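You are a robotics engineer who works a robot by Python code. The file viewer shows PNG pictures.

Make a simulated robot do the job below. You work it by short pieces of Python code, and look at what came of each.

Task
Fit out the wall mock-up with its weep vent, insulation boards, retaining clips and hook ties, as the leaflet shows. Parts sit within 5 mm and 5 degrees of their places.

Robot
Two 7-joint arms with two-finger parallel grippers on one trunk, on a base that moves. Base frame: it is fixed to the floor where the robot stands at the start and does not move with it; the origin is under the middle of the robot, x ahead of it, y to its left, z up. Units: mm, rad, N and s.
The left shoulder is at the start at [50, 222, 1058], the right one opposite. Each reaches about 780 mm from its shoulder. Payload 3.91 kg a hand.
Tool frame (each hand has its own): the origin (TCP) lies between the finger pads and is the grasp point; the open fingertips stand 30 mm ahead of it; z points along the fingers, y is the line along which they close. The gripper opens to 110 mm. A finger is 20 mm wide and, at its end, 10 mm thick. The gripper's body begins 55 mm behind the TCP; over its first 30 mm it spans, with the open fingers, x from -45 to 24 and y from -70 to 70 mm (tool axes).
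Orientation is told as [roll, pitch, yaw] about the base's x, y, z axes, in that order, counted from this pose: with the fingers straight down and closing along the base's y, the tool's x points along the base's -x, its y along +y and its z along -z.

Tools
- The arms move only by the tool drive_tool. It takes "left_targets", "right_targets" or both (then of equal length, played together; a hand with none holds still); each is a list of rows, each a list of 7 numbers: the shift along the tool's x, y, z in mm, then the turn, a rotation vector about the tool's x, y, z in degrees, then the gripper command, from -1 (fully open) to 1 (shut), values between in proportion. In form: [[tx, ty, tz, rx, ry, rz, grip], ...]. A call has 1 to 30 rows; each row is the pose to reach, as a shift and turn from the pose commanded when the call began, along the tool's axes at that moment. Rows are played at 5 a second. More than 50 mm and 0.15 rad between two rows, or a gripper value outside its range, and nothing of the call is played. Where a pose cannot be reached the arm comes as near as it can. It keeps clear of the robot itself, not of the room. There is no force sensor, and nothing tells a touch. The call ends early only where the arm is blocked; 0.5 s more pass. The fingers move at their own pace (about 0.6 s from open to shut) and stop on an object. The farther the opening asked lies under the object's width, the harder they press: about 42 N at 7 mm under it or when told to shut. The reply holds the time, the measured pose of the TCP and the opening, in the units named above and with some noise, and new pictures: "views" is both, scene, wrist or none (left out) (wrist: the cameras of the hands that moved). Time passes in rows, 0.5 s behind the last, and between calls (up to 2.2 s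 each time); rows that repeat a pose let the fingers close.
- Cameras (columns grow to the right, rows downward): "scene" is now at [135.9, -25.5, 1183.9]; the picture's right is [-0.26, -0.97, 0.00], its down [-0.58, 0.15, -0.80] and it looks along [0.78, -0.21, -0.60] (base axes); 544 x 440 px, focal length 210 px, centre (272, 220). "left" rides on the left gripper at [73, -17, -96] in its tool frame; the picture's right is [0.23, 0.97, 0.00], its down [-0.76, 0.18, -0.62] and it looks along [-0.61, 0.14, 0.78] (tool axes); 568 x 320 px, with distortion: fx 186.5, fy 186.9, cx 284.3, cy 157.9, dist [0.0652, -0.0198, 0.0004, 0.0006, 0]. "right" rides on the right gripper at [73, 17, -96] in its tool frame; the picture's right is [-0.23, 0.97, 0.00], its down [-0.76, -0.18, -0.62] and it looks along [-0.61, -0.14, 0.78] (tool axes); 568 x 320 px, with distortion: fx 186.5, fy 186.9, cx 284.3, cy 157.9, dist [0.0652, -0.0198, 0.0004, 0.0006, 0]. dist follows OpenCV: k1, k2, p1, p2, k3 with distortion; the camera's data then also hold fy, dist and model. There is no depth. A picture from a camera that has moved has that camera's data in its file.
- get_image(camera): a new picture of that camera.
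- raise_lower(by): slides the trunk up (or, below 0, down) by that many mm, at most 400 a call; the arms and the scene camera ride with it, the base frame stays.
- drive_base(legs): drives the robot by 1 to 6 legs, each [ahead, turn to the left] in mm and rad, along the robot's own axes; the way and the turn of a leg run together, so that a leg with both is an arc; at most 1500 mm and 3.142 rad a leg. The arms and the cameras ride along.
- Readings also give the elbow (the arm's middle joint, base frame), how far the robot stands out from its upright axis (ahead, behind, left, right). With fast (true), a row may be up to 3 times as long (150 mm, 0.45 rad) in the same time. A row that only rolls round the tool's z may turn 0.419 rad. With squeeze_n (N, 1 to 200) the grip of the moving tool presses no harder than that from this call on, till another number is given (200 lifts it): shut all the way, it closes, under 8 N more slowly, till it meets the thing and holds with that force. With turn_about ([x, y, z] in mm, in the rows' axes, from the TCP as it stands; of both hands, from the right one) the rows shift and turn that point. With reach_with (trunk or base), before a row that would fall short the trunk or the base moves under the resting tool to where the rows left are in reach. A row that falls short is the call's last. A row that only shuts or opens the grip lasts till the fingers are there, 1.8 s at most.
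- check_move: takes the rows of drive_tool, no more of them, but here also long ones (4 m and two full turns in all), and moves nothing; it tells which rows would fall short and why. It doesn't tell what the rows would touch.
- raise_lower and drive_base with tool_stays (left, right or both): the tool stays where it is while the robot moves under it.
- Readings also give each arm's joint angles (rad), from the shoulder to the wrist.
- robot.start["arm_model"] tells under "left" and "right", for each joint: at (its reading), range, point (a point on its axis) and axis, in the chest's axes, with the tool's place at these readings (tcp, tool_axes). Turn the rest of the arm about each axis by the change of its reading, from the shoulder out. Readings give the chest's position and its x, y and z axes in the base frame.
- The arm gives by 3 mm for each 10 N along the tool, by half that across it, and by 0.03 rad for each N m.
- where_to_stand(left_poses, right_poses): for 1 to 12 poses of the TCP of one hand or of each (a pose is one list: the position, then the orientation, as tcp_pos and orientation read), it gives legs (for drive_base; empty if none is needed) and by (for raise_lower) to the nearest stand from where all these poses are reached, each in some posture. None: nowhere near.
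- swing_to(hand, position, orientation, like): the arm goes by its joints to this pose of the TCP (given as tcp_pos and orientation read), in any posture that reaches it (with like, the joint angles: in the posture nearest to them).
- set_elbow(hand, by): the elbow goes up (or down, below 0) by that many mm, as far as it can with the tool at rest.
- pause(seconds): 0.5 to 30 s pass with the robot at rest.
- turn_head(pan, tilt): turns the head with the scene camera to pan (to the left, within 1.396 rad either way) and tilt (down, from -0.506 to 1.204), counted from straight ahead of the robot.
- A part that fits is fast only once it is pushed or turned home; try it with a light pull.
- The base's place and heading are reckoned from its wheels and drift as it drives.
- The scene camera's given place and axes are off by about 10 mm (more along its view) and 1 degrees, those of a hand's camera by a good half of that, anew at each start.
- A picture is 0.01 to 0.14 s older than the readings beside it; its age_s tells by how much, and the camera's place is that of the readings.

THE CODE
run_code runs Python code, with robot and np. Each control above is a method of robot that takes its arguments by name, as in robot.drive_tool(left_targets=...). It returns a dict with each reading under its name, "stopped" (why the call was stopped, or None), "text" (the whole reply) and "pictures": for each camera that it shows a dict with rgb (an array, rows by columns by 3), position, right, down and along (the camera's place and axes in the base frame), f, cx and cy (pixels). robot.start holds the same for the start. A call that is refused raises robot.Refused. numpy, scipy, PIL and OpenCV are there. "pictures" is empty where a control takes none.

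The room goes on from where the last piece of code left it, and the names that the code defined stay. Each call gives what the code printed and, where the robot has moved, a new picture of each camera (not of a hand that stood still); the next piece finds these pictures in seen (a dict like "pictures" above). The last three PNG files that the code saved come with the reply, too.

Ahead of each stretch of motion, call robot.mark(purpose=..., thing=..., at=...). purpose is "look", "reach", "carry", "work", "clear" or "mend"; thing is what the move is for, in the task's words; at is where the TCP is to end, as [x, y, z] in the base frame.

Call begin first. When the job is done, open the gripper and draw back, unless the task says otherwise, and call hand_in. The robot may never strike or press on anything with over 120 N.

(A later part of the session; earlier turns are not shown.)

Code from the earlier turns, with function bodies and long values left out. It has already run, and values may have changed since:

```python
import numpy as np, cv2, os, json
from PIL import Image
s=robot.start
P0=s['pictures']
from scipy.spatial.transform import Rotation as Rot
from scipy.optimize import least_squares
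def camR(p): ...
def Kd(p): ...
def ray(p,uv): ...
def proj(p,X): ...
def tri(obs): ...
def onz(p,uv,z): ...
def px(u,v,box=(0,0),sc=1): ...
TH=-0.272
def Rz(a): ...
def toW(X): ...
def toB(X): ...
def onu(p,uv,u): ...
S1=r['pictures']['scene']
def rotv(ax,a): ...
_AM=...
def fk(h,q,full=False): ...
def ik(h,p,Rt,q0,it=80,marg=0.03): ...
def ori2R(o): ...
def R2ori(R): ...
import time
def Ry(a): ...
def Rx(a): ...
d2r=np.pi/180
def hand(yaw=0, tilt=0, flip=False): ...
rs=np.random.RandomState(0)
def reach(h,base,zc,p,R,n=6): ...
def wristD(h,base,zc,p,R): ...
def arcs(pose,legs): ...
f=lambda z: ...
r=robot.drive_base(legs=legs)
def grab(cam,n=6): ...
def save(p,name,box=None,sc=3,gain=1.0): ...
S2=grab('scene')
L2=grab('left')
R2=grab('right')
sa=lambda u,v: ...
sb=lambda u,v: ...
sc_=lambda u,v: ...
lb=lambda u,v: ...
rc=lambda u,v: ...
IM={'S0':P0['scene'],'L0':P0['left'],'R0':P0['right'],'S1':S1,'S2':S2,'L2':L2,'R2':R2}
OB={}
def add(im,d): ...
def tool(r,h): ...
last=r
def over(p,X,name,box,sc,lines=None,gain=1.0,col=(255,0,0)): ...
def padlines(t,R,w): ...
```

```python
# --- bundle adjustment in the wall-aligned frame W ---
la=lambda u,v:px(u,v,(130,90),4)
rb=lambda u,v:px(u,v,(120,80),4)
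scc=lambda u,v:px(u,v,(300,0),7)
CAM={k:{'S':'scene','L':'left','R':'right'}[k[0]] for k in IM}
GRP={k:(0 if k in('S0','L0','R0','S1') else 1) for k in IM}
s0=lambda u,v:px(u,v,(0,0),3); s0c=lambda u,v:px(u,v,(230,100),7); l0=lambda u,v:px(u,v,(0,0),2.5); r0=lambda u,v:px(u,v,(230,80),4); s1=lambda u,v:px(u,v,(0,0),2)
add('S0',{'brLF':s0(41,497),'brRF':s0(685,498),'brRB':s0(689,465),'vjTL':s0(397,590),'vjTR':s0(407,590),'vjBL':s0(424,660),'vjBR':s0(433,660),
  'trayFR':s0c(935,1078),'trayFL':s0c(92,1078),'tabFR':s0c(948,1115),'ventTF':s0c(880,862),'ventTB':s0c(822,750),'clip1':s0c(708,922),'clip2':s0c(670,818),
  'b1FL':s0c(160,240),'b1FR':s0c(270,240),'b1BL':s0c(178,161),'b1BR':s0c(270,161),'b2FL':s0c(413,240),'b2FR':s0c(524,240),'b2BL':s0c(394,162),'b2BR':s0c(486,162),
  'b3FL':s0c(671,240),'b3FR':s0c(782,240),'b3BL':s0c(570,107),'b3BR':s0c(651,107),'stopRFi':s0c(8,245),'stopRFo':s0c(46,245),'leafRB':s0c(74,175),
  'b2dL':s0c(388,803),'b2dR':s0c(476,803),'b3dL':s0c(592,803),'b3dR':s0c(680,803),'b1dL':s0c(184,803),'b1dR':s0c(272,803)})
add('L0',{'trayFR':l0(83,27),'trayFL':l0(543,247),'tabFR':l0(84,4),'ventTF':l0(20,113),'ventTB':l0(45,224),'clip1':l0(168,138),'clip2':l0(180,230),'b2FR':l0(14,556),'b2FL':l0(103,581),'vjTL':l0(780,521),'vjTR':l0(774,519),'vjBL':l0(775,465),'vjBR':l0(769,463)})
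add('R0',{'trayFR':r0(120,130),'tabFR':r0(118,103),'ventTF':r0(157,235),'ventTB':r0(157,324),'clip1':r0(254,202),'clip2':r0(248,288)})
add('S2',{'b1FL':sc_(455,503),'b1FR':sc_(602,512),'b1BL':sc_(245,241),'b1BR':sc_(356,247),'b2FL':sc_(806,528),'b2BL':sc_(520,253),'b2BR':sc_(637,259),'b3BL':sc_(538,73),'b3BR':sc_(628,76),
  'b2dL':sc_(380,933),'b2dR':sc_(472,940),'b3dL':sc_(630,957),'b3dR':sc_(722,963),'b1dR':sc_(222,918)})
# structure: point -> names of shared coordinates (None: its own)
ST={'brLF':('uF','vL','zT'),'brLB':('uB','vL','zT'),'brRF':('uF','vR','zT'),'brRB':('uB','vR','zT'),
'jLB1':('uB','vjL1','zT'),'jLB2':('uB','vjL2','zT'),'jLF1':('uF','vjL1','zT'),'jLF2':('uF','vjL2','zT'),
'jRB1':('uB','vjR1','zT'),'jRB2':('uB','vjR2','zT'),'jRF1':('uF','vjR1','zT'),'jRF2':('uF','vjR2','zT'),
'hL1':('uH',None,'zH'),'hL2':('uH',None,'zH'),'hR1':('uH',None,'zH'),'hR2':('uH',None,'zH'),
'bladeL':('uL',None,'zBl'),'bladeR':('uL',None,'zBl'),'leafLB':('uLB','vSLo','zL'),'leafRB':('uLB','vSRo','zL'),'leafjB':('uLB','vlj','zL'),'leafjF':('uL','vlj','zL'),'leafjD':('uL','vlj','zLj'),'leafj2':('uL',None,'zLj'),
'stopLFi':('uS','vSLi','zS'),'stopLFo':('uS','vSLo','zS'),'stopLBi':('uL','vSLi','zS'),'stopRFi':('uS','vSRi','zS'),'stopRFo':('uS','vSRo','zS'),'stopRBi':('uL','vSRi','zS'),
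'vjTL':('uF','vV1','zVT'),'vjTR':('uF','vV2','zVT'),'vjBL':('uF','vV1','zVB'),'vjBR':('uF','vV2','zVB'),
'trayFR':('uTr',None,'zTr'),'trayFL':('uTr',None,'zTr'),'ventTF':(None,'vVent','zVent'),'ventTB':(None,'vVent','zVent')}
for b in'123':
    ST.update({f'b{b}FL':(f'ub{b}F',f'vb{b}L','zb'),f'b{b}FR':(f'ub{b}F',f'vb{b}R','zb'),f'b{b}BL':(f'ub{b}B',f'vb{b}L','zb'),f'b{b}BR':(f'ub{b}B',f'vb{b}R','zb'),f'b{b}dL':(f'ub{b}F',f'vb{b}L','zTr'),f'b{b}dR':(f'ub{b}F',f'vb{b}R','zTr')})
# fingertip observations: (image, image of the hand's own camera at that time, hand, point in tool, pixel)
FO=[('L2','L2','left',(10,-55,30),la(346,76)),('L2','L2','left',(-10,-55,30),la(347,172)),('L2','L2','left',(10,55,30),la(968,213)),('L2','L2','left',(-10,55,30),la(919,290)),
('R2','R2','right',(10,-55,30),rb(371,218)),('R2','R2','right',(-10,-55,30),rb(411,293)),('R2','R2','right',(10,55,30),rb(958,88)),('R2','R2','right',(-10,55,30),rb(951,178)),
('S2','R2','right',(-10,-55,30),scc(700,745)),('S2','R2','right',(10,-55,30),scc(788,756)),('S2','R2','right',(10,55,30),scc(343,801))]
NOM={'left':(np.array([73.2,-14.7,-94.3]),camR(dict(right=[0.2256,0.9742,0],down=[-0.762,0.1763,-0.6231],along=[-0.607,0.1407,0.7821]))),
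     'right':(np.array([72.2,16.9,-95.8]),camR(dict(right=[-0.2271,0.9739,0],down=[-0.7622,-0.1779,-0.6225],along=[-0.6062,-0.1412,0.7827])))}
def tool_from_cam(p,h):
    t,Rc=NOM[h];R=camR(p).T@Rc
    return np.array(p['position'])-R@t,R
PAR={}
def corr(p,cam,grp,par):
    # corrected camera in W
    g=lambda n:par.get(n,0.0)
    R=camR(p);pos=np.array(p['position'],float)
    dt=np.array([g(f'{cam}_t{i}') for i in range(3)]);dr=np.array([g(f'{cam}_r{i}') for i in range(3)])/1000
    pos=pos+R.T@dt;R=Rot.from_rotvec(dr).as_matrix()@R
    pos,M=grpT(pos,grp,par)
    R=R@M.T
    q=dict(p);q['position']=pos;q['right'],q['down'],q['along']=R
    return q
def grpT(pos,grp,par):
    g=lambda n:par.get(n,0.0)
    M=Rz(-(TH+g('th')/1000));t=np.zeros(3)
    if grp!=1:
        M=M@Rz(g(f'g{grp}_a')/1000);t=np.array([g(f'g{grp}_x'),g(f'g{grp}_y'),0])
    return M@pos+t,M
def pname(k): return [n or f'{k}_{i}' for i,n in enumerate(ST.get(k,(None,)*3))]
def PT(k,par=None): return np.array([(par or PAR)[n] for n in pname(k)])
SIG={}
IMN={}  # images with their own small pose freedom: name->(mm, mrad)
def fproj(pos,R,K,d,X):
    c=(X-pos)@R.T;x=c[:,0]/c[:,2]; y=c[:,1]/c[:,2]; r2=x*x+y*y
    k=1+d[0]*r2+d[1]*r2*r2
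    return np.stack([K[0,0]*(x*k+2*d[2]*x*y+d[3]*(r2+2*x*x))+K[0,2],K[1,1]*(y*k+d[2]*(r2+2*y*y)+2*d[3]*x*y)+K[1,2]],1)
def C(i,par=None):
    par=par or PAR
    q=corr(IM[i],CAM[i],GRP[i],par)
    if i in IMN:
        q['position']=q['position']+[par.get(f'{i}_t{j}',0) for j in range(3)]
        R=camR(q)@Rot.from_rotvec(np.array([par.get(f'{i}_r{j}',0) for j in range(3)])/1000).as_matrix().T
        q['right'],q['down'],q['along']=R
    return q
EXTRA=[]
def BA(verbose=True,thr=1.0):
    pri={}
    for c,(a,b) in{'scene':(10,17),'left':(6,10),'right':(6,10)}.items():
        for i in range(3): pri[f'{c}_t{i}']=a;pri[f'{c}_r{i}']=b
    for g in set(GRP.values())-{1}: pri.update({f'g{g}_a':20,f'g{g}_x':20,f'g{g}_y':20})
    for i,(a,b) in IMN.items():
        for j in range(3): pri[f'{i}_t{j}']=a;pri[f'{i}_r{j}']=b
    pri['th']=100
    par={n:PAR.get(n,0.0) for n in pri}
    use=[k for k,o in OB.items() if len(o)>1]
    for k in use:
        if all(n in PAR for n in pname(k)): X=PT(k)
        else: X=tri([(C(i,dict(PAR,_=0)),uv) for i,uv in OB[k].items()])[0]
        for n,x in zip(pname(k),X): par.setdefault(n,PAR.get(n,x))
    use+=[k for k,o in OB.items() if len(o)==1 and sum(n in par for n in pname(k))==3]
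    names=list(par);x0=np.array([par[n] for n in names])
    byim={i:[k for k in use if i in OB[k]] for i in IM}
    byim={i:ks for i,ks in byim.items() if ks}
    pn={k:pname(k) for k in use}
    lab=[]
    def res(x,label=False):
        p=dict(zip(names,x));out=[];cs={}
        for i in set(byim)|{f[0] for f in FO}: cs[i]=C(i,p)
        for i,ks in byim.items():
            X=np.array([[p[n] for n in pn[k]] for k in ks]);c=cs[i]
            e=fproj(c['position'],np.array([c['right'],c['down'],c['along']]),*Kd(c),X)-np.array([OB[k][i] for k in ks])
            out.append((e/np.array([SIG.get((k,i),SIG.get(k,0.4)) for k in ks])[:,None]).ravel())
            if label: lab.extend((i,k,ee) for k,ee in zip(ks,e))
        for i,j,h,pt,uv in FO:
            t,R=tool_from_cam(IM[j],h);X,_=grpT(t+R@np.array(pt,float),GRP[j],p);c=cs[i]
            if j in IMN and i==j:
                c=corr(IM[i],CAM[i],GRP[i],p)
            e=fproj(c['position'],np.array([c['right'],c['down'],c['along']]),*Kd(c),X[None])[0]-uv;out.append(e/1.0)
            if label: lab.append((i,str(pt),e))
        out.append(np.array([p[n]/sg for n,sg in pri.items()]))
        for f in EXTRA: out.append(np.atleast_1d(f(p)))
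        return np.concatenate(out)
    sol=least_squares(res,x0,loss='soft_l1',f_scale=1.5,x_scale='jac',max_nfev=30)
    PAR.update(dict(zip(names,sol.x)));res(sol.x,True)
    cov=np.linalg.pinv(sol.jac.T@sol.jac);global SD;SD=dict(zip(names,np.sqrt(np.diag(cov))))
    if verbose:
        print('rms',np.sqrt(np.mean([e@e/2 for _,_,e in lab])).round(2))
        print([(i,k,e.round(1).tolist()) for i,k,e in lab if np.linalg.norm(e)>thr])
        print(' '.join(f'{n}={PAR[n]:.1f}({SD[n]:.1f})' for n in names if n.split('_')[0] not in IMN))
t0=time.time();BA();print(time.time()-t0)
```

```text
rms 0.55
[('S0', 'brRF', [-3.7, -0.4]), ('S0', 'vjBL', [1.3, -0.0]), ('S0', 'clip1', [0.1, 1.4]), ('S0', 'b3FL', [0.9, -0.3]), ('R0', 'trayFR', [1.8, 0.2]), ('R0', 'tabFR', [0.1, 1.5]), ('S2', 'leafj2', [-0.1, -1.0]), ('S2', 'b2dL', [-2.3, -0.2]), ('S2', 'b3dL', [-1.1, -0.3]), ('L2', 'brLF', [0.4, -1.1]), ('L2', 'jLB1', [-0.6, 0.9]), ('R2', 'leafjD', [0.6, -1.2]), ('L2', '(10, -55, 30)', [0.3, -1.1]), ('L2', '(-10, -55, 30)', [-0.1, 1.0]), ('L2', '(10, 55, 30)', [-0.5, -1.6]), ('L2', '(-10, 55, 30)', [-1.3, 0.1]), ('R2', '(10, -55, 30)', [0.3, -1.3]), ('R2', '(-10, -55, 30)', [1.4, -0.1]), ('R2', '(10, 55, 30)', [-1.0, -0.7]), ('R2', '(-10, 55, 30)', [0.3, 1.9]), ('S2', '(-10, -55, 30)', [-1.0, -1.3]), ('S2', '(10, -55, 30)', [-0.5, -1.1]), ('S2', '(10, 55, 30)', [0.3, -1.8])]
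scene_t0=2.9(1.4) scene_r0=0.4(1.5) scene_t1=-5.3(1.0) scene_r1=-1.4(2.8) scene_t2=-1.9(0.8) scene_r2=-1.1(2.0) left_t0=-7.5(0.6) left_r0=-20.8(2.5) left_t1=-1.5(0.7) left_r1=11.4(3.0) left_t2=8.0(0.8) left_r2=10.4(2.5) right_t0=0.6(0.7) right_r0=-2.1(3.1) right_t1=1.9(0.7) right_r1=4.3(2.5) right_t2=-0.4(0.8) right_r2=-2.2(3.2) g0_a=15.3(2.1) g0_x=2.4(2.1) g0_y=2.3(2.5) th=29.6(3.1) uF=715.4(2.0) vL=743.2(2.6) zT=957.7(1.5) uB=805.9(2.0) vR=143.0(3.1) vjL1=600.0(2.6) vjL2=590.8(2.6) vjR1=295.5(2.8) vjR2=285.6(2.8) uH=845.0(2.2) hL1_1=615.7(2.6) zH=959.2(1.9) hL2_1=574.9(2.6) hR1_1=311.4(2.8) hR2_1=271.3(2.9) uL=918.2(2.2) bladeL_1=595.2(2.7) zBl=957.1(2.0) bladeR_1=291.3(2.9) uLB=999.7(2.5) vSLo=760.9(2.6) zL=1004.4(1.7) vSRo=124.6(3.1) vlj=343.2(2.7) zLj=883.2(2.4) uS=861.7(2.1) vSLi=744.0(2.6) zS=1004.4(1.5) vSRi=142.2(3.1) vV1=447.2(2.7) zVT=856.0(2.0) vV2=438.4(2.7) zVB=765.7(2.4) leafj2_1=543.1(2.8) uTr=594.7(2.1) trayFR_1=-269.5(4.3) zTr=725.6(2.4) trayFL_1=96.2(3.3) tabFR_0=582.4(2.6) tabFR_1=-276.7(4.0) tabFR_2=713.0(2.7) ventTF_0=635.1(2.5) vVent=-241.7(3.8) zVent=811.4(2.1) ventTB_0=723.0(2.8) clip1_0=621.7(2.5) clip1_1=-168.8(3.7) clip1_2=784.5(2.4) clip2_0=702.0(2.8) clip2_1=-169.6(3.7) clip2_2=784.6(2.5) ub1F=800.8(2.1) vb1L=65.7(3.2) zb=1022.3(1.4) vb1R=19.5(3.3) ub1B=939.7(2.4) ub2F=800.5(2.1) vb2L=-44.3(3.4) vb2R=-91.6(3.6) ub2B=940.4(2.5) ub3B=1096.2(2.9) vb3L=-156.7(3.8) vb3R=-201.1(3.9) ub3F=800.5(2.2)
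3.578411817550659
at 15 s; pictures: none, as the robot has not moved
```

```python
from scipy.spatial.transform import Slerp
from scipy.interpolate import PchipInterpolator
def MW(): return Rz(TH+PAR['th']/1000)   # W -> base
def b2w(t,R): M=MW(); return M.T@t,M.T@R
def w2b(t,R): M=MW(); return M@np.array(t,float),M@R
CMD={h:tool(last,h) for h in('left','right')}
GRIP={'left':-1.0,'right':-1.0}
def g_of(w): return float(np.clip(1-2*w/110,-1,1))
def cmdW(h): return b2w(*CMD[h])
def meas(h): return b2w(*tool(last,h))
def rows_for(h,poses,grips):
    t0,R0_=CMD[h];rows=[]
    for (p,R),g in zip(poses,grips):
        p,R=w2b(p,R)
        rows.append([*map(float,R0_.T@(p-t0)),*map(float,Rot.from_matrix(R0_.T@R).as_rotvec()/d2r),float(g)])
    return rows
def path(h,wps,v=42,w=0.125,blend=40,start=None,ease=True,nmin=1):
    # wps: (pos,R,grip or None[,speed]); corners are rounded by blend mm; returns poses, grips
    p0,R0_=start or cmdW(h)
    P=[np.array(p0,float)];Q=[R0_];G=[GRIP[h]];V=[]
    for wp in wps:
        P.append(np.array(wp[0],float) if wp[0] is not None else P[-1]);Q.append(wp[1] if wp[1] is not None else Q[-1]);G.append(wp[2] if len(wp)>2 and wp[2] is not None else G[-1]);V.append(wp[3] if len(wp)>3 else v)
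    T=[0.]
    for i in range(1,len(P)):
        a=np.linalg.norm(Rot.from_matrix(Q[i]@Q[i-1].T).as_rotvec())
        T.append(T[-1]+max(np.linalg.norm(P[i]-P[i-1])/V[i-1],a/w,0.3))
    T=np.array(T);sl=Slerp(T,Rot.from_matrix(np.array(Q)));P=np.array(P)
    n=max(int(np.ceil(T[-1]+(1.5 if ease else 0))),nmin)
    tt=np.arange(1,n+1)/n
    if ease and n>3:
        vel=np.ones(n);vel[0]=.5;vel[-1]=.35;vel[-2]=.75;tt=np.cumsum(vel)/vel.sum()
    tt=np.clip(tt*T[-1],0,T[-1]);poses=[];grips=[]
    lin=lambda t:np.array([np.interp(t,T,P[:,k]) for k in range(3)])
    for t in tt:
        i=int(np.argmin(abs(T[1:-1]-t)))+1 if len(T)>2 else None
        p=lin(t)
        if i is not None and blend>0:
            b=min(blend/max(V[i-1],V[i]),(T[i]-T[i-1])/2,(T[i+1]-T[i])/2)
            if abs(t-T[i])<b:
                x=(t-T[i]+b)/(2*b);p=(1-x)**2*lin(T[i]-b)+2*x*(1-x)*P[i]+x*x*lin(T[i]+b)
        poses.append((p,sl(t).as_matrix()));grips.append(float(np.interp(t,T,G)))
    return poses,grips
def check(h,poses,grips=None):
    grips=grips or [GRIP[h]]*len(poses)
    if len(poses)>30:
        idx=np.unique(np.linspace(0,len(poses)-1,30).round().astype(int));poses=[poses[i] for i in idx];grips=[grips[i] for i in idx]
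    r=robot.check_move(**{h+'_targets':rows_for(h,poses,grips)});print(r['text']);return r
LOG=[]
def play(h,poses,grips,**kw):
    global last
    n=len(poses);k=int(np.ceil(n/30));cuts=np.linspace(0,n,k+1).round().astype(int)
    for a,b in zip(cuts[:-1],cuts[1:]):
        r=robot.drive_tool(**{h+'_targets':rows_for(h,poses[a:b],grips[a:b])},**kw);last=r;LOG.append(r['text'])
        if r['stopped'] or 'short' in r['text']:
            print('!!',r['text']);CMD[h]=tool(r,h) if 'measured one' in r['text'] else w2b(*poses[b-1]);GRIP[h]=grips[b-1];return False
        CMD[h]=w2b(*poses[b-1]);GRIP[h]=grips[b-1]
    state(h);return True
def state(h):
    t,R=meas(h);tc,Rc=cmdW(h)
    print(f"t={last['time']} {h} tcp",t,'err',t-tc,'rot err mrad',Rot.from_matrix(R@Rc.T).as_rotvec()*1000,'w',last[h+'_width'],'q',last[h+'_joint angles'],'elbow',MW().T@np.array(last[h+'_elbow']),'chest z',last['chest position'][2])
def mark(purpose,thing,p): robot.mark(purpose=purpose,thing=thing,at=[float(x) for x in MW()@np.array(p,float)])
def snap(name,cam,n=4):
    p=grab(cam,n);IM[name]=p;CAM[name]=cam;GRP[name]=GRPNOW;return C(name)
GRPNOW=1
print(cmdW('left'),cmdW('right'))
print('base',MW().T@np.array([440,307.6,0]),(0.302-TH-PAR['th']/1000)/d2r)
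for k,uv in {'TL':(217,106.5),'TR':(366,108),'BL':(215,211),'BR':(357,217)}.items():
    o,v=ray(C('S2'),uv);print(k,[ (o+v*(u-o[0])/v[0]).round() for u in(1050,1100,1150)])
X,e=tri([(C('S2'),px(1327,1058,(210,100),9)),(C('R2'),rc(283,637))]);print(X,e)
X,e=tri([(C('S2'),px(1408,72,(210,100),9)),(C('S0'),s0(628,97))]);print(X,e)
X,e=tri([(C('S2'),px(45,1000,(210,100),9)),(C('S0'),s0(302,360))]);print(X,e)
```

```text
(array([ 693.55,  722.92, 1286.1 ]), array([[-0.86, -0.52, -0.  ],
       [-0.52,  0.86,  0.  ],
       [ 0.  ,  0.  , -1.  ]])) (array([ 802.4 ,  325.63, 1356.6 ]), array([[-0.86, -0.52, -0.  ],
       [-0.52,  0.86, -0.  ],
       [ 0.  ,  0.  , -1.  ]]))
base [353.3  404.23   0.  ] 31.192402647162307
TL [array([1050.,  618., 1295.]), array([1100.,  634., 1288.]), array([1150.,  651., 1282.])]
TR [array([1050.,  265., 1296.]), array([1100.,  250., 1289.]), array([1150.,  236., 1283.])]
BL [array([1050.,  672.,  988.]), array([1100.,  694.,  955.]), array([1150.,  715.,  921.])]
BR [array([1050.,  216.,  993.]), array([1100.,  197.,  959.]), array([1150.,  177.,  926.])]
[1009.13  232.36 1019.59] [0.2, 0.3]
[1158.93  233.18 1282.9 ] [0.0, 0.0]
[1003.93  653.27 1021.1 ] [0.2, 0.2]
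at 15 s; pictures: none, as the robot has not moved
```

```python
def rect(c,o,ex,ey,w,h,res=3.0,gain=1.0):
    # orthographic view of the plane through o (top-left), ex right, ey down
    xs,ys=np.meshgrid(np.arange(int(w*res))/res,np.arange(int(h*res))/res)
    X=np.array(o,float)+xs.reshape(-1,1)*np.array(ex,float)+ys.reshape(-1,1)*np.array(ey,float)
    uv=proj(c,X).reshape(*xs.shape,2).astype(np.float32)
    cc=(X-c['position'])@camR(c).T;bad=((cc[:,2]<1)|(np.hypot(cc[:,0],cc[:,1])>1.9*cc[:,2])).reshape(xs.shape)
    a=cv2.remap(np.asarray(c['rgb'],np.float32),uv[...,0],uv[...,1],cv2.INTER_CUBIC);a[bad]=0
    return np.clip(a*gain,0,255).astype(np.uint8)
ey=np.array([-152,0,-263.]);ey/=np.linalg.norm(ey)
for n,f_ in(('L2','a.png'),('R2','b.png')):
    Image.fromarray(rect(C(n),[1159,655,1283],[0,-1,0],ey,425,305,3.2,1.25)).save(f_)
```

```text
at 15 s; pictures: a.png, b.png
```

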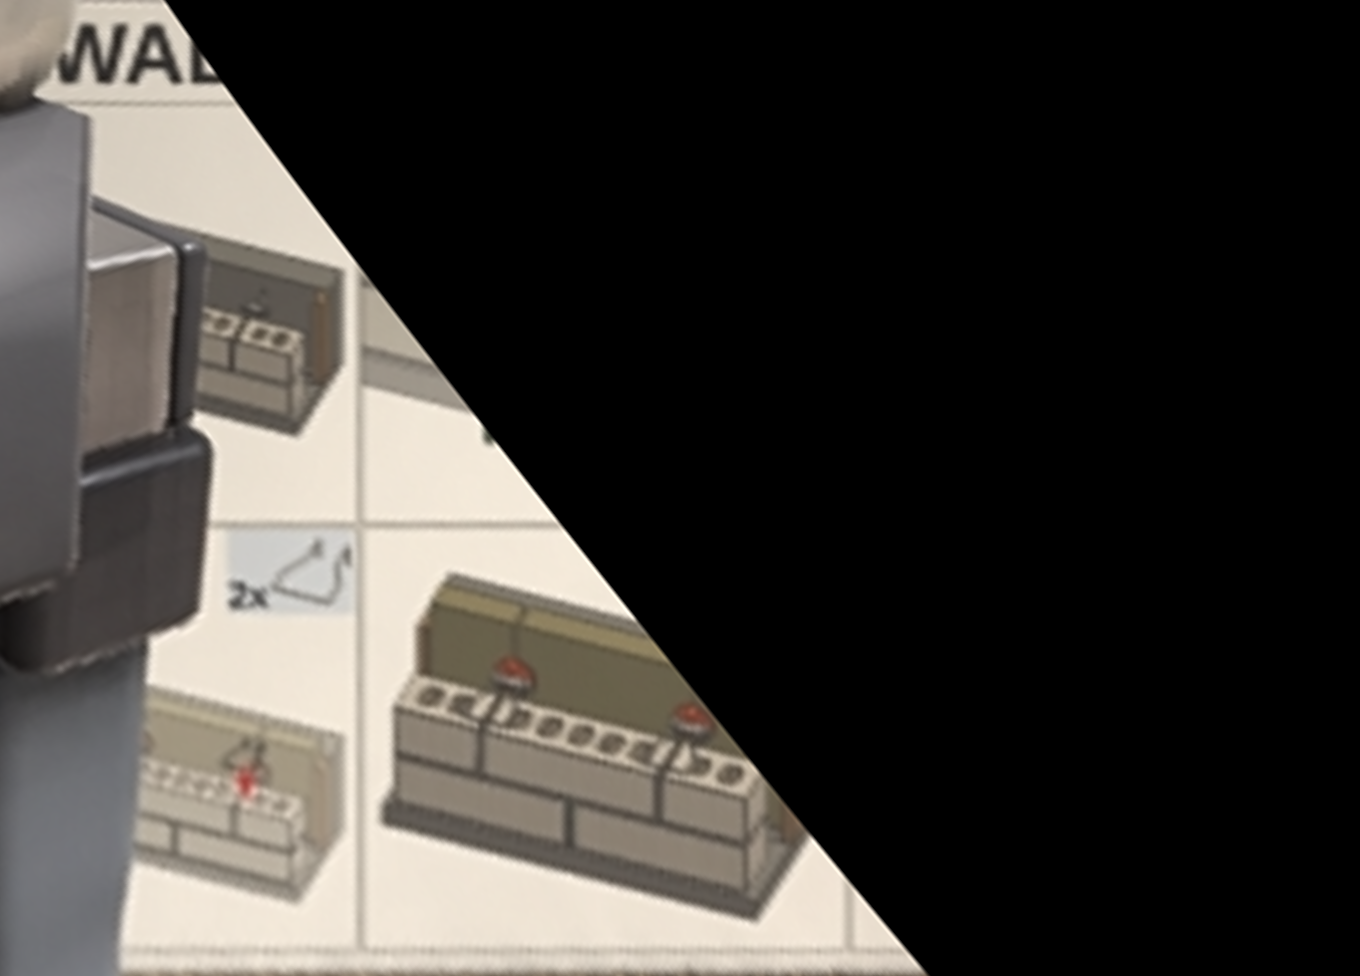

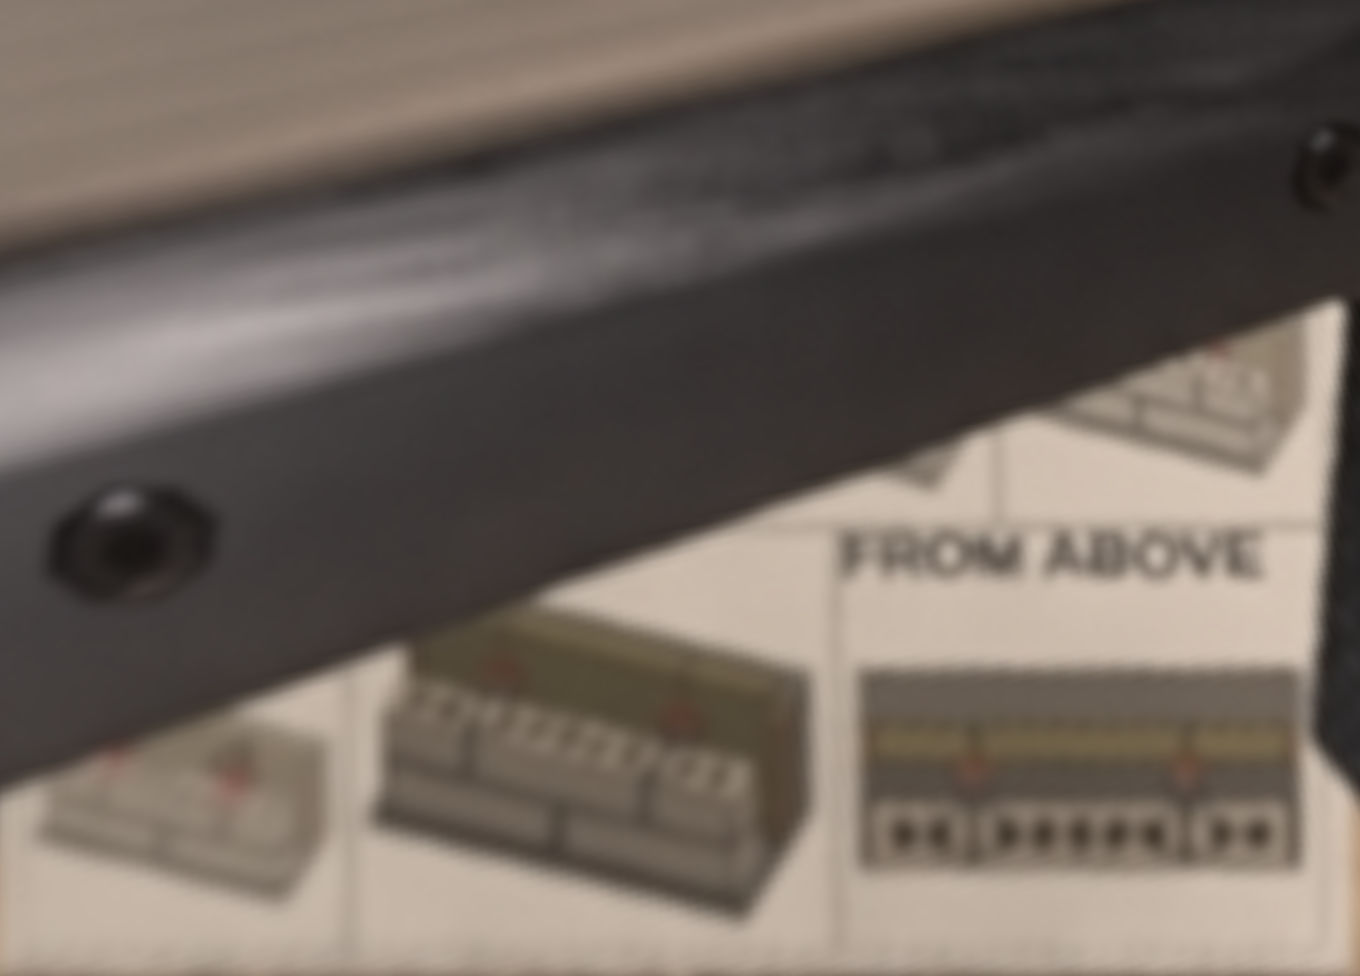

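```python
def chestW():
    ch=np.array(last['chest position'],float);CA=Rot.from_matrix(np.array(last['chest axes']).T).as_matrix()
    return b2w(ch,CA)
def toC(p,R,dz=0):
    c,A=chestW();c=c+[0,0,dz];return A.T@(np.array(p,float)-c),A.T@R
def margin(h,q): r_=_AM[h]['rng'];return np.minimum(q-r_[:,0],r_[:,1]-q)
def elbowW(h,q,dz=0):
    c,A=chestW();return c+[0,0,dz]+A@fk(h,q,True)[2][3]
def nullopt(h,p,R,q,steps=8,st=0.05):
    cost=lambda q:np.sum(1/(np.delete(margin(h,q),3)+0.05))
    for _ in range(steps):
        pp,RR,P,A=fk(h,q,True);J=np.r_[np.cross(A,pp-P).T/300,A.T];n=np.linalg.svd(J)[2][-1]
        best=(cost(q),q)
        for sg in(1,-1):
            q2,ok=ik(h,p,R,q+sg*st*n,10,0.0)
            if ok and cost(q2)<best[0]-1e-4: best=(cost(q2),q2)
        if best[1] is q: break
        q=best[1]
    return q
def sols(h,p,R,n=40,dz=0):
    pc,Rc=toC(p,R,dz);out=[]
    for k in range(n):
        q,ok=ik(h,pc,Rc,rs.uniform(_AM[h]['rng'][:,0],_AM[h]['rng'][:,1]),60)
        if ok:
            q=nullopt(h,pc,Rc,q,40,0.08)
            if not any(np.abs(q-o).max()<0.3 for o in out): out.append(q)
    out.sort(key=lambda q:-np.delete(margin(h,q),3).min())
    for q in out: print('   ',q,'margin',np.delete(margin(h,q),3).min().round(2),'elbow',elbowW(h,q,dz).round())
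    return out
def track(h,q,poses,dz=0,pr=True,every=3):
    qs=[]
    for i,(p,R) in enumerate(poses):
        pc,Rc=toC(p,R,dz);q,ok=ik(h,pc,Rc,q,60,0.0)
        if ok: q=nullopt(h,pc,Rc,q,3)
        qs.append(q)
        if pr and (i%every==0 or not ok or i==len(poses)-1): print(i,p.round(),ok,q,'m',np.delete(margin(h,q),3).min().round(2),'elb',elbowW(h,q,dz).round())
    return qs
for nm,p,R in[('ventG',(632,-242,805),hand(0,40)),('ventP',(690,443,835),hand(0,40)),('b1G',(870,42,1015),hand(0,25)),('b3G',(940,-179,1015),hand(0,30)),('bLup',(893,670,1265),hand(90,30)),('clipG',(620,-169,805),hand(0,20)),('clipP',(845,595,1000),hand(0,20))]:
    print(nm);sols('right',p,R,25)
```

```text
ventG
    [2.31 1.94 1.78 0.76 1.69 1.19 0.79] margin 0.63 elbow [ 572.  -39. 1146.]
    [ 2.34  1.94  1.72  0.76 -1.42 -1.2  -2.35] margin 0.62 elbow [ 574.  -37. 1144.]
    [-0.58  1.2  -1.82  0.76 -1.23 -1.28 -2.33] margin 0.57 elbow [ 586.  -30. 1131.]
    [-0.61  0.47  1.77  0.76  1.24 -1.27 -1.53] margin 0.54 elbow [ 458.   32. 1025.]
    [-0.66  1.21 -1.68  0.76  1.84  1.25  0.8 ] margin 0.49 elbow [ 582.  -33. 1136.]
    [ 2.88  2.48 -0.61  0.76  0.34 -1.54 -1.79] margin 0.08 elbow [ 545.   37. 1018.]
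    [ 1.99  2.5  -2.46  0.76 -0.41  0.81  1.37] margin 0.06 elbow [ 430.  -27. 1125.]
ventP
    [-0.26  0.19 -0.7   2.09 -0.68 -1.52  1.2 ] margin 0.49 elbow [479. 171. 945.]
    [-0.31  0.13 -0.64  2.09  2.42  1.47 -2.  ] margin 0.45 elbow [457. 179. 946.]
    [ 1.28  0.28 -2.35  2.09 -2.63  1.69 -0.4 ] margin 0.21 elbow [ 779.  323. 1137.]
b1G
    [ 1.86  0.24  1.86  2.02 -1.21 -1.21 -1.84] margin 0.64 elbow [ 791.  304. 1308.]
    [2.08 0.32 1.95 2.02 1.82 0.99 1.23] margin 0.61 elbow [ 777.  272. 1362.]
    [ 0.91  2.14 -1.4   2.02  1.45 -0.68  0.59] margin 0.43 elbow [ 550.  -42. 1324.]
    [ 0.73  2.16 -1.32  2.02 -1.64  0.58 -2.53] margin 0.41 elbow [ 561.  -31. 1347.]
    [-0.11  2.39 -1.05  2.02  0.45  0.06  2.01] margin 0.17 elbow [ 648.   71. 1437.]
    [-0.15  2.41 -1.05  2.02 -2.27 -0.09 -1.54] margin 0.16 elbow [ 654.   79. 1439.]
b3G
    [1.96 1.04 1.89 0.95 1.56 1.1  1.6 ] margin 0.67 elbow [ 755.   77. 1278.]
    [ 0.2   1.9  -1.32  0.95  0.01  0.68  2.13] margin 0.67 elbow [ 649.  -12. 1310.]
    [ 0.63  1.87 -1.46  0.95 -0.42  0.71  2.34] margin 0.66 elbow [ 625.  -29. 1291.]
    [ 1.39  0.96  1.74  0.95 -0.97 -1.41 -1.44] margin 0.59 elbow [ 770.   99. 1202.]
    [-0.54  1.99 -1.19  0.95 -2.28 -0.8  -1.4 ] margin 0.57 elbow [ 705.   32. 1319.]
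    [-0.24  1.06  1.22  0.95  0.88 -1.45 -0.61] margin 0.55 elbow [ 628.   -3. 1107.]
bLup
    [ 1.83  0.26 -1.31  0.89  1.74 -1.49 -0.34] margin 0.52 elbow [ 780.  336. 1314.]
    [ 2.11  0.24 -1.96  0.89 -0.79  1.25  2.68] margin 0.32 elbow [ 756.  326. 1377.]
clipG
    [-0.41  1.56 -1.77  1.36  1.64  0.89  0.63] margin 0.74 elbow [ 651.  -22. 1213.]
    [2.25 1.59 1.86 1.36 1.63 0.88 0.63] margin 0.7 elbow [ 650.  -23. 1214.]
    [-0.41  1.56 -1.77  1.36 -1.5  -0.89 -2.51] margin 0.49 elbow [ 651.  -22. 1213.]
    [ 2.24  1.59  1.88  1.36 -1.51 -0.88 -2.51] margin 0.49 elbow [ 650.  -23. 1214.]
    [-0.69  0.23  1.48  1.36 -2.14  1.33  2.15] margin 0.46 elbow [ 400.   73. 1012.]
    [ 1.65  2.49 -2.48  1.36 -0.96  0.47  2.13] margin 0.07 elbow [ 412.  -40. 1199.]
clipP
    [ 1.63  0.35 -1.83  1.53 -1.86  1.4  -1.36] margin 0.61 elbow [ 798.  314. 1244.]
    [ 1.54  0.37 -1.7   1.53  1.2  -1.48  1.75] margin 0.53 elbow [ 799.  310. 1221.]
    [ 0.64 -0.33 -0.2   1.53  2.7   1.96 -2.48] margin 0.05 elbow [ 613.  421. 1020.]
    [ 0.64 -0.33 -0.2   1.53 -0.44 -1.96  0.66] margin 0.05 elbow [ 614.  420. 1020.]
at 15 s; pictures: none, as the robot has not moved
```

```python
RV=hand(0,40)
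toV,gV=path('right',[((800,20,1230),hand(10,15),None),((690,-220,1010),hand(0,35),None),((590,-242,880),RV,g_of(40))],blend=150)
print(len(toV))
r=check('right',toV,gV);print({k:v for k,v in r.items() if k not in('text','pictures')})
qs=track('right',np.array(last['right_joint angles']),toV,every=2)
```

```text
22
right hand would fall short: row 10, 11, 12, 13, 14, 15, 16, 17, 18, 19, 20, 21, 22 (row 10: joint 6, 7 at its end (1 is at the shoulder); short by 22.0 mm and 0.017 rad; another posture of the arm reaches the last pose; with reach_with the robot looks for a place from which the rows are in reach)
{'stopped': None, 'right hand would fall short': 'row 10, 11, 12, 13, 14, 15, 16, 17, 18, 19, 20, 21, 22 (row 10: joint 6, 7 at its end (1 is at the shoulder); short by 22.0 mm and 0.017 rad; another posture of the arm reaches the last pose; with reach_with the robot looks for a place from which the rows are in reach)'}
0 [ 802.  307. 1349.] True [-0.08  2.34  0.58  1.65 -0.74  1.83 -2.65] m 0.18 elb [ 644.   81. 1447.]
2 [ 802.  231. 1318.] True [ 0.26  2.2   0.25  1.82 -0.86  1.79 -2.68] m 0.21 elb [ 608.   22. 1411.]
4 [ 801.  156. 1286.] True [ 0.68  2.16 -0.2   1.92 -0.99  1.77 -2.77] m 0.24 elb [ 564.  -19. 1371.]
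6 [ 797.   83. 1252.] True [ 1.14  2.14 -0.62  1.95 -1.18  1.8  -2.85] m 0.15 elb [ 530.  -48. 1311.]
8 [ 786.   16. 1212.] True [ 1.54  2.22 -0.98  1.95 -1.37  1.81 -2.98] m 0.02 elb [ 494.  -58. 1249.]
9 [ 777.  -16. 1190.] False [ 1.91  2.21 -1.17  1.97 -1.56  1.96 -3.  ] m 0.0 elb [ 503.  -55. 1186.]
10 [ 767.  -47. 1167.] False [ 2.06  2.22 -1.19  1.99 -1.69  2.01 -3.  ] m 0.0 elb [ 509.  -50. 1162.]
11 [ 756.  -76. 1142.] False [ 2.06  2.34 -1.28  2.03 -1.75  1.9  -3.  ] m 0.0 elb [ 478.  -44. 1147.]
12 [ 743. -105. 1115.] False [ 1.26  2.57 -1.37  2.   -1.44  1.07 -3.  ] m 0.0 elb [ 407.  -30. 1309.]
13 [ 730. -133. 1089.] False [ 1.26  2.57 -1.5   1.89 -1.48  0.96 -3.  ] m 0.0 elb [ 407.  -31. 1307.]
14 [ 717. -162. 1063.] False [ 1.    2.57 -1.85  1.95 -1.67  0.28 -3.  ] m 0.0 elb [ 426.  -18. 1358.]
16 [ 685. -208. 1008.] True [ 0.21  2.12 -2.22  1.49 -1.88 -1.01 -2.27] m 0.35 elb [ 610.   -7. 1368.]
18 [ 642. -231.  947.] True [ 0.03  1.7  -2.49  1.31 -1.4  -1.4  -2.39] m 0.08 elb [ 648.  -23. 1258.]
20 [ 599. -240.  891.] True [-0.35  1.36 -2.36  1.11 -1.06 -1.58 -2.37] m 0.21 elb [ 624.  -27. 1167.]
21 [ 590. -242.  880.] True [-0.46  1.32 -2.24  1.06 -1.05 -1.57 -2.38] m 0.33 elb [ 612.  -30. 1159.]
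at 15 s; pictures: scene
```

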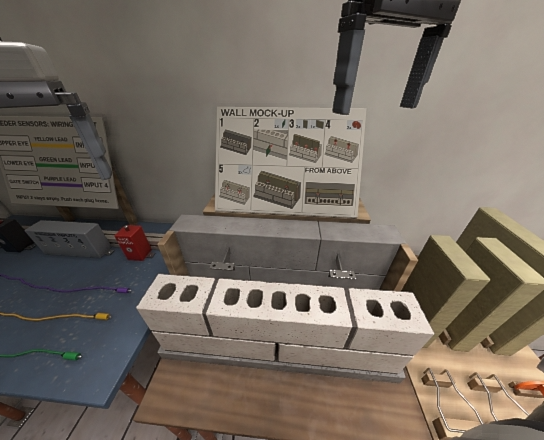

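```python
_,_,P_,A_=fk('right',np.zeros(7),True);print(A_.round(2))
def allik(h,pc,Rc,N=90):
    _,Rt0,P_,A_=fk(h,np.zeros(7),True);A_=A_.round()
    sh=np.array([50,222.2 if h=='left' else -222.2,0]);w=pc-190*Rc[:,2]-sh;D=np.linalg.norm(w)
    e0=np.array([20,0,-297.6]);f0=np.array([-20,0,-288.0])
    qs=np.linspace(0.14,2.6,200);Ds=np.array([np.linalg.norm(e0+rotv(A_[3],q)@f0) for q in qs]) if not hasattr(allik,h) else getattr(allik,h)
    setattr(allik,h,Ds)
    if D>Ds.max() or D<Ds.min(): return np.zeros((0,7))
    q4=np.interp(-D,-Ds,qs);R4=rotv(A_[3],q4);w0=e0+R4@f0
    Ra=Rot.align_vectors([w],[w0])[0]
    Rs=Rot.from_rotvec(np.outer(np.arange(N)*2*np.pi/N,w/D))*Ra
    e=Rs.as_euler('YXZ');sg=np.array([A_[0][1],A_[1][0],A_[2][2]])
    S_=[e*sg,np.c_[e[:,0]+np.pi,np.pi-e[:,1],e[:,2]+np.pi]*sg]
    Rw=(Rs*Rot.from_matrix(R4)).inv()*Rot.from_matrix(Rc@Rt0.round().T)
    ax='XYZ'[int(np.argmax(abs(A_[5])))];e=Rw.as_euler('Z'+ax+'Z');sg=np.array([A_[4][2],A_[5].sum(),A_[6][2]])
    W_=[e*sg,np.c_[e[:,0]+np.pi,-e[:,1],e[:,2]+np.pi]*sg]
    Q=np.concatenate([np.c_[a,np.full(N,q4),b] for a in S_ for b in W_]);Q=(Q+np.pi)%(2*np.pi)-np.pi
    r_=_AM[h]['rng'];return Q[((Q>r_[:,0])&(Q<r_[:,1])).all(1)]
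import warnings;warnings.simplefilter('ignore')
pc,Rc=toC((632,-242,805),RV);Q=allik('right',pc,Rc);print(len(Q),fk('right',Q[0])[0],pc,np.abs(fk('right',Q[0])[1]-Rc).max())
def dp(h,poses,q0=None,dz=0,pr=True,every=2,lim=0.55):
    r_=_AM[h]['rng'];Qs=[allik(h,*toC(p,R,dz),120) for p,R in poses]
    def c1(Q):
        m=np.minimum(Q-r_[:,0],r_[:,1]-Q);m=np.delete(m,3,1);return 0.004*(1/(m+0.02)**2).sum(1)
    cost=c1(Qs[0])+(0 if q0 is None else 50*((Qs[0]-q0)**2).sum(1));back=[]
    for i in range(1,len(Qs)):
        if len(Qs[i])==0: print('no ik at',i,poses[i][0]);return None
        d=Qs[i][:,None]-Qs[i-1][None];t=(d**2).sum(2)+1e3*(np.abs(d).max(2)>lim)+cost[None]
        back.append(t.argmin(1));cost=t.min(1)+c1(Qs[i])
    j=cost.argmin();tot=cost[j];out=[Qs[-1][j]]
    for i in range(len(Qs)-2,-1,-1): j=back[i][j];out.append(Qs[i][j])
    out=out[::-1]
    print('cost',round(tot,1),'min margin',min(np.delete(margin(h,q),3).min() for q in out).round(2))
    if pr:
        for i,q in enumerate(out):
            if i%every==0 or i==len(out)-1: print(i,poses[i][0].round(),q,'m',np.delete(margin(h,q),3).min().round(2),'elb',elbowW(h,q,dz).round())
    return out
for tilt in(30,40,55):
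  for flip in(False,True):
    R=hand(0,tilt,flip)
    ps,_=path('right',[((632,-242,880),R),((600,-100,900),R),((600,443,835),R),((690,443,835),R)],start=((632,-242,805),R))
    print(tilt,flip);o=dp('right',ps,every=5)
```

```text
[[ 0. -1.  0.]
 [-1.  0.  0.]
 [-0.  0. -1.]
 [-0. -1. -0.]
 [-0. -0. -1.]
 [-0. -1. -0.]
 [-0.  0. -1.]]
168 [ -93.45 -698.28 -428.06] [ -93.35 -698.18 -428.2 ] 8.520218443537304e-05
30 False
no ik at 11 [600.   155.68 869.39]
30 True
no ik at 11 [600.   155.68 869.39]
40 False
cost 2.9 min margin 0.14
0 [ 632. -242.  826.] [-0.43  1.25 -2.1   0.87  2.03  1.37  0.81] m 0.46 elb [ 605.  -26. 1138.]
5 [601. -93. 897.] [-0.21  1.7  -2.1   1.85  1.88  1.42  0.2 ] m 0.47 elb [ 658.  -18. 1257.]
10 [600. 114. 874.] [-0.63  1.54 -1.35  2.4   2.2   1.5  -0.55] m 0.51 elb [ 651.  -22. 1207.]
15 [600. 321. 850.] [-0.5   0.68 -0.99  2.39  2.35  1.63 -1.49] m 0.37 elb [ 509.   35. 1016.]
20 [675. 443. 835.] [-0.26  0.22 -0.76  2.1   2.44  1.56 -1.88] m 0.42 elb [484. 165. 946.]
21 [690. 443. 835.] [-0.23  0.23 -0.73  2.09  2.48  1.55 -1.9 ] m 0.38 elb [492. 167. 944.]
40 True
cost 2.7 min margin 0.14
0 [ 632. -242.  826.] [-0.43  1.25 -2.1   0.87 -1.11 -1.37  0.81] m 0.46 elb [ 605.  -26. 1138.]
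5 [601. -93. 897.] [-0.21  1.7  -2.1   1.85 -1.26 -1.42  0.2 ] m 0.47 elb [ 658.  -18. 1257.]
10 [600. 114. 874.] [-0.63  1.54 -1.35  2.4  -0.95 -1.5  -0.55] m 0.51 elb [ 651.  -22. 1207.]
15 [600. 321. 850.] [-0.5   0.68 -0.99  2.39 -0.79 -1.63 -1.49] m 0.37 elb [ 509.   35. 1016.]
20 [675. 443. 835.] [-0.22  0.25 -0.8   2.1  -0.67 -1.59 -1.84] m 0.42 elb [496. 162. 945.]
21 [690. 443. 835.] [-0.2   0.26 -0.77  2.09 -0.63 -1.58 -1.86] m 0.43 elb [504. 164. 945.]
55 False
cost 3.0 min margin 0.22
0 [ 632. -242.  826.] [-0.64  1.09 -1.81  0.65  2.14  1.49  0.78] m 0.51 elb [ 557.  -28. 1111.]
5 [601. -93. 897.] [-0.44  1.52 -1.93  1.74  2.    1.77  0.18] m 0.24 elb [ 644.  -25. 1205.]
10 [600. 114. 874.] [-0.42  1.36 -1.6   2.26  2.03  1.78 -0.57] m 0.23 elb [ 628.  -23. 1158.]
15 [600. 321. 850.] [-0.54  0.62 -1.05  2.23  1.99  1.61 -1.39] m 0.39 elb [ 487.   41. 1012.]
20 [675. 443. 835.] [-0.27  0.24 -0.87  1.99  2.13  1.49 -1.69] m 0.51 elb [482. 157. 948.]
21 [690. 443. 835.] [-0.25  0.25 -0.85  1.98  2.17  1.48 -1.71] m 0.53 elb [490. 158. 947.]
55 True
cost 2.9 min margin 0.22
0 [ 632. -242.  826.] [-0.64  1.09 -1.81  0.65 -1.   -1.49  0.78] m 0.51 elb [ 557.  -28. 1111.]
5 [601. -93. 897.] [-0.44  1.52 -1.93  1.74 -1.14 -1.77  0.18] m 0.24 elb [ 644.  -25. 1205.]
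10 [600. 114. 874.] [-0.42  1.36 -1.6   2.26 -1.11 -1.78 -0.57] m 0.23 elb [ 628.  -23. 1158.]
15 [600. 321. 850.] [-0.49  0.64 -1.1   2.23 -1.12 -1.66 -1.37] m 0.35 elb [ 500.   43. 1010.]
20 [675. 443. 835.] [-0.24  0.27 -0.91  1.99 -0.98 -1.53 -1.67] m 0.48 elb [494. 155. 947.]
21 [690. 443. 835.] [-0.21  0.28 -0.88  1.98 -0.95 -1.51 -1.68] m 0.49 elb [502. 156. 947.]
at 15 s; pictures: none, as the robot has not moved
```

```python
_chestW=chestW
OFF=np.zeros(3)
def chestW():
    c,A=_chestW();return c+OFF,A
hd=31.2*d2r
OFF=-110*np.array([np.cos(hd),np.sin(hd),0])
R=hand(0,40)
ps,_=path('right',[((632,-242,880),R),((600,-100,900),R),((600,443,835),R),((690,443,835),R)],start=((632,-242,805),R))
print('vent');o=dp('right',ps,every=4)
OFF=np.zeros(3)
for nm,g,pl in[('L',(870,42),670),('M',(948,-179),443),('R',(870,-68),216)]:
  for tilt,yaw in((30,90),(0,90),(0,-90),(-30,-90),(15,90)):
    Ra=hand(0,tilt);Rb=hand(yaw,tilt)
    ps,_=path('right',[((g[0],g[1],1100),Ra),((g[0]-60,g[1]+40,1300),Ra),((800,(g[1]+pl)/2,1310),hand(yaw/2,tilt)),((810,pl,1275),Rb),((893,pl,1275),Rb),((893,pl,1045),Rb)],start=((g[0],g[1],1012),Ra))
    print(nm,tilt,yaw,end=' ');o=dp('right',ps,pr=(tilt==30),every=5)
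```

```text
vent
cost 3.1 min margin 0.12
0 [ 632. -242.  826.] [-0.67  1.53 -1.37  1.19  1.76  1.03  0.64] m 0.48 elb [ 554.  -80. 1206.]
4 [ 608. -133.  895.] [-0.51  1.88 -1.56  1.89  1.95  1.15  0.26] m 0.64 elb [ 594.  -48. 1294.]
8 [600.  31. 884.] [-0.41  1.82 -1.32  2.36  2.37  1.18 -0.39] m 0.5 elb [ 589.  -55. 1282.]
12 [600. 197. 864.] [-0.41  1.19 -0.84  2.46  2.75  1.46 -1.23] m 0.12 elb [ 523.  -68. 1114.]
16 [600. 363. 845.] [-0.28  0.28 -0.69  2.17  2.51  1.55 -1.92] m 0.35 elb [396.  89. 951.]
20 [675. 443. 835.] [-0.02  0.03 -0.55  1.83  2.54  1.46 -2.08] m 0.32 elb [423. 189. 935.]
21 [690. 443. 835.] [ 0.01  0.04 -0.53  1.81  2.57  1.45 -2.1 ] m 0.29 elb [432. 192. 936.]
L 30 90 cost 1006.6 min margin 0.08
0 [ 870.   42. 1032.] [ 1.33  2.18 -1.59  2.07  1.31 -0.85  0.57] m 0.39 elb [ 514.  -56. 1270.]
5 [ 832.   68. 1228.] [ 1.31  2.24 -0.86  2.1   1.72 -1.45  0.5 ] m 0.33 elb [ 495.  -53. 1290.]
10 [ 805.  208. 1305.] [ 0.85  2.11 -0.16  2.12  2.03 -1.52  0.55] m 0.45 elb [ 556.  -32. 1347.]
15 [ 802.  411. 1304.] [ 2.11  1.09 -1.31  2.02  1.83 -1.68  0.64] m 0.33 elb [ 753.   89. 1317.]
20 [ 808.  613. 1281.] [ 1.99  0.53 -1.45  1.52  1.84 -1.4   0.17] m 0.61 elb [ 787.  250. 1343.]
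25 [ 893.  670. 1212.] [ 1.78  0.33 -1.43  1.03  1.79 -1.35 -0.3 ] m 0.66 elb [ 790.  318. 1296.]
30 [ 893.  670. 1045.] [ 1.47  0.4  -1.47  1.17  1.61 -1.08 -0.29] m 0.8 elb [ 800.  302. 1207.]
L 0 90 no ik at 23 [ 871.88  670.   1272.01]
L 0 -90 no ik at 23 [ 871.88  670.   1272.01]
L -30 -90 cost 1028.8 min margin 0.02
L 15 90 cost 1012.4 min margin 0.07
M 30 90 cost 2.5 min margin 0.14
0 [ 948. -179. 1032.] [ 1.11  1.86 -1.56  0.92  2.24 -0.86 -0.59] m 0.63 elb [ 609.  -40. 1263.]
5 [ 909. -153. 1229.] [ 0.92  2.11 -0.91  1.08  1.99 -1.3  -0.35] m 0.46 elb [ 558.  -40. 1326.]
10 [ 848.  -16. 1305.] [ 1.14  2.2  -0.67  1.54  1.98 -1.61 -0.25] m 0.37 elb [ 514.  -47. 1316.]
15 [ 802.  181. 1305.] [ 1.24  1.92 -0.44  1.97  2.12 -1.73 -0.05] m 0.28 elb [ 585.  -45. 1281.]
20 [ 808.  384. 1282.] [ 1.67  1.18 -0.89  1.96  1.94 -1.73  0.05] m 0.28 elb [ 756.   74. 1259.]
25 [ 893.  443. 1213.] [ 1.63  1.03 -1.16  1.66  1.83 -1.53 -0.34] m 0.48 elb [ 780.  115. 1251.]
30 [ 893.  443. 1045.] [ 1.29  1.13 -1.3   1.78  1.67 -1.14 -0.43] m 0.87 elb [ 765.   90. 1198.]
M 0 90 no ik at 1 [ 947.68 -178.79 1073.34]
M 0 -90 no ik at 1 [ 947.68 -178.79 1073.34]
M -30 -90 no ik at 1 [ 947.68 -178.79 1073.34]
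M 15 90 cost 3.3 min margin 0.2
R 30 90 cost 2.4 min margin 0.28
0 [ 870.  -68. 1033.] [ 1.55  2.25 -1.68  1.74  1.54 -0.92  0.04] m 0.32 elb [ 489.  -58. 1234.]
5 [ 831.  -42. 1231.] [ 1.49  2.26 -1.    1.8   1.69 -1.53  0.12] m 0.3 elb [ 482.  -56. 1259.]
10 [ 805.   24. 1305.] [ 1.32  2.23 -0.67  1.76  1.99 -1.69 -0.11] m 0.31 elb [ 494.  -52. 1291.]
15 [ 803.  115. 1300.] [ 1.14  2.18 -0.59  1.81  2.29 -1.64 -0.52] m 0.37 elb [ 519.  -47. 1316.]
20 [ 832.  215. 1275.] [ 0.63  2.03 -0.27  1.77  2.46 -1.55 -0.91] m 0.4 elb [ 597.  -21. 1348.]
25 [ 893.  216. 1132.] [ 0.41  1.91 -0.49  1.75  2.34 -1.21 -1.13] m 0.53 elb [ 639.  -14. 1322.]
28 [ 893.  216. 1045.] [ 0.4   1.81 -0.68  1.77  2.26 -1.02 -1.21] m 0.6 elb [ 653.  -15. 1294.]
R 0 90 cost 3.4 min margin 0.18
R 0 -90 cost 3.8 min margin 0.18
R -30 -90 cost 1055.6 min margin 0.01
R 15 90 cost 2.5 min margin 0.24
at 15 s; pictures: none, as the robot has not moved
```

```python
RV=hand(0,36)
pre=np.array([570,-242,900.])
mark('reach','weep vent',pre)
r=robot.drive_base(legs=[[-110,0]]);last=r;print(r['text'])
CMD={h:tool(last,h) for h in('left','right')}
GRPNOW=2
ps,_=path('right',[((630,-242,805),RV),((625,-242,895),RV),((620,-100,900),RV),((605,120,860),RV),((600,443,840),RV),((690,443,840),RV)],start=(pre,RV))
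o=dp('right',ps,every=3)
qs=track('right',o[0],ps,every=3)
# the joint-space swing, checked offline
q0=np.array(last['right_joint angles']);c,A=chestW()
for a in np.linspace(0,1,9):
    q=q0+(o[0]-q0)*a;p_,R__,P_,_=fk('right',q,True);print((c+A@p_).round(),'wrist',(c+A@P_[5]).round(),'elbow',(c+A@P_[3]).round())
```

```text
time: 16.4
left_tcp_pos: [741.3, 503.5, 1285.6]
left_orientation: [0.0, 0.002, 0.3]
left_width: 110.1
left_joint angles: [1.97, 0.367, -1.34, 1.307, 1.862, -2.014, 1.051]
left_elbow: [538.0, 665.0, 1349.3]
right_tcp_pos: [751.7, 90.4, 1355.4]
right_orientation: [0.001, 0.001, 0.302]
right_width: 109.9
right_joint angles: [-0.18, 2.354, 0.71, 1.595, -0.742, 1.876, -2.618]
right_elbow: [558.2, -96.0, 1447.6]
trunk travel left (down, up): [-475.0, 8.0]
robot x, y, heading: [332.4, 276.5, 0.299]
stands out: [502.0, 293.0, 380.0, 498.0]
chest position: [334.3, 275.6, 1232.4]
chest axes: [[0.9549, 0.2969, -0.0004], [-0.2969, 0.9549, 0.0], [0.0004, 0.0001, 1.0]]
head pan, tilt: [-0.45, 0.62]
cost 2.8 min margin 0.23
0 [ 581. -242.  882.] [-0.68  0.29  1.61  1.41  1.2  -1.35 -1.01] m 0.47 elb [ 319.    4. 1015.]
3 [ 628. -242.  839.] [-0.59  0.38  1.49  1.25  1.15 -1.22 -1.03] m 0.56 elb [ 355.   -3. 1008.]
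6 [ 623. -174.  897.] [-0.7   0.21  1.45  1.72  1.14 -1.28 -0.72] m 0.46 elb [ 302.   21. 1010.]
9 [617. -50. 891.] [-0.8  -0.03  1.18  2.16  0.96 -1.13 -0.41] m 0.35 elb [ 243.   68. 1019.]
12 [608.  72. 869.] [-0.92 -0.13  0.71  2.4   0.5  -0.94 -0.03] m 0.23 elb [ 209.   88. 1040.]
15 [604. 196. 855.] [-0.87 -0.05  0.15  2.45 -0.2  -1.01  0.48] m 0.29 elb [ 226.   84. 1025.]
18 [602. 321. 848.] [-0.55  0.04 -0.34  2.29 -0.61 -1.32  0.85] m 0.44 elb [299. 107. 969.]
21 [611. 434. 841.] [-0.19 -0.04 -0.59  1.98 -0.69 -1.52  1.02] m 0.36 elb [370. 183. 938.]
24 [690. 443. 840.] [ 0.02  0.01 -0.48  1.83 -0.51 -1.5   0.97] m 0.41 elb [432. 201. 935.]
0 [ 581. -242.  882.] True [-0.6   0.29  1.68  1.41  1.11 -1.42 -1.04] m 0.55 elb [ 334.   11. 1003.]
3 [ 628. -242.  839.] True [-0.5   0.37  1.58  1.25  1.04 -1.29 -1.07] m 0.65 elb [371.   7. 996.]
6 [ 623. -174.  897.] True [-0.58  0.2   1.53  1.72  1.05 -1.39 -0.78] m 0.58 elb [322.  36. 991.]
9 [617. -50. 891.] True [-0.69 -0.07  1.25  2.15  0.93 -1.23 -0.49] m 0.33 elb [257.  90. 998.]
12 [608.  72. 869.] True [-0.83 -0.23  0.79  2.4   0.53 -1.01 -0.17] m 0.17 elb [ 212.  122. 1023.]
15 [604. 196. 855.] True [-0.81 -0.32  0.27  2.45 -0.1  -0.97  0.15] m 0.08 elb [ 206.  159. 1022.]
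18 [602. 321. 848.] True [-0.64 -0.3  -0.18  2.29 -0.66 -1.11  0.53] m 0.1 elb [237. 183. 994.]
21 [611. 434. 841.] True [-0.31 -0.24 -0.45  1.98 -0.82 -1.35  0.85] m 0.16 elb [315. 216. 954.]
24 [690. 443. 840.] True [ 0.02  0.   -0.48  1.83 -0.52 -1.49  0.97] m 0.41 elb [431. 202. 935.]
[ 709.  269. 1356.] wrist [ 709.  269. 1546.] elbow [ 567.   39. 1445.]
[ 725.  321. 1386.] wrist [ 746.  195. 1526.] elbow [ 590.   -4. 1386.]
[ 765.  301. 1467.] wrist [ 776.  112. 1487.] elbow [ 596.  -38. 1318.]
[ 836.  185. 1523.] wrist [ 791.   27. 1428.] elbow [ 584.  -63. 1247.]
[ 900.    4. 1489.] wrist [ 783.  -57. 1353.] elbow [ 554.  -75. 1178.]
[ 912. -173. 1354.] wrist [ 747. -133. 1268.] elbow [ 508.  -76. 1117.]
[ 849. -282. 1164.] wrist [ 682. -193. 1180.] elbow [ 450.  -62. 1067.]
[ 726. -299.  989.] wrist [ 587. -231. 1100.] elbow [ 385.  -36. 1032.]
[ 581. -242.  883.] wrist [ 469. -242. 1036.] elbow [ 319.    4. 1015.]
at 16 s; pictures: scene, right, left
```

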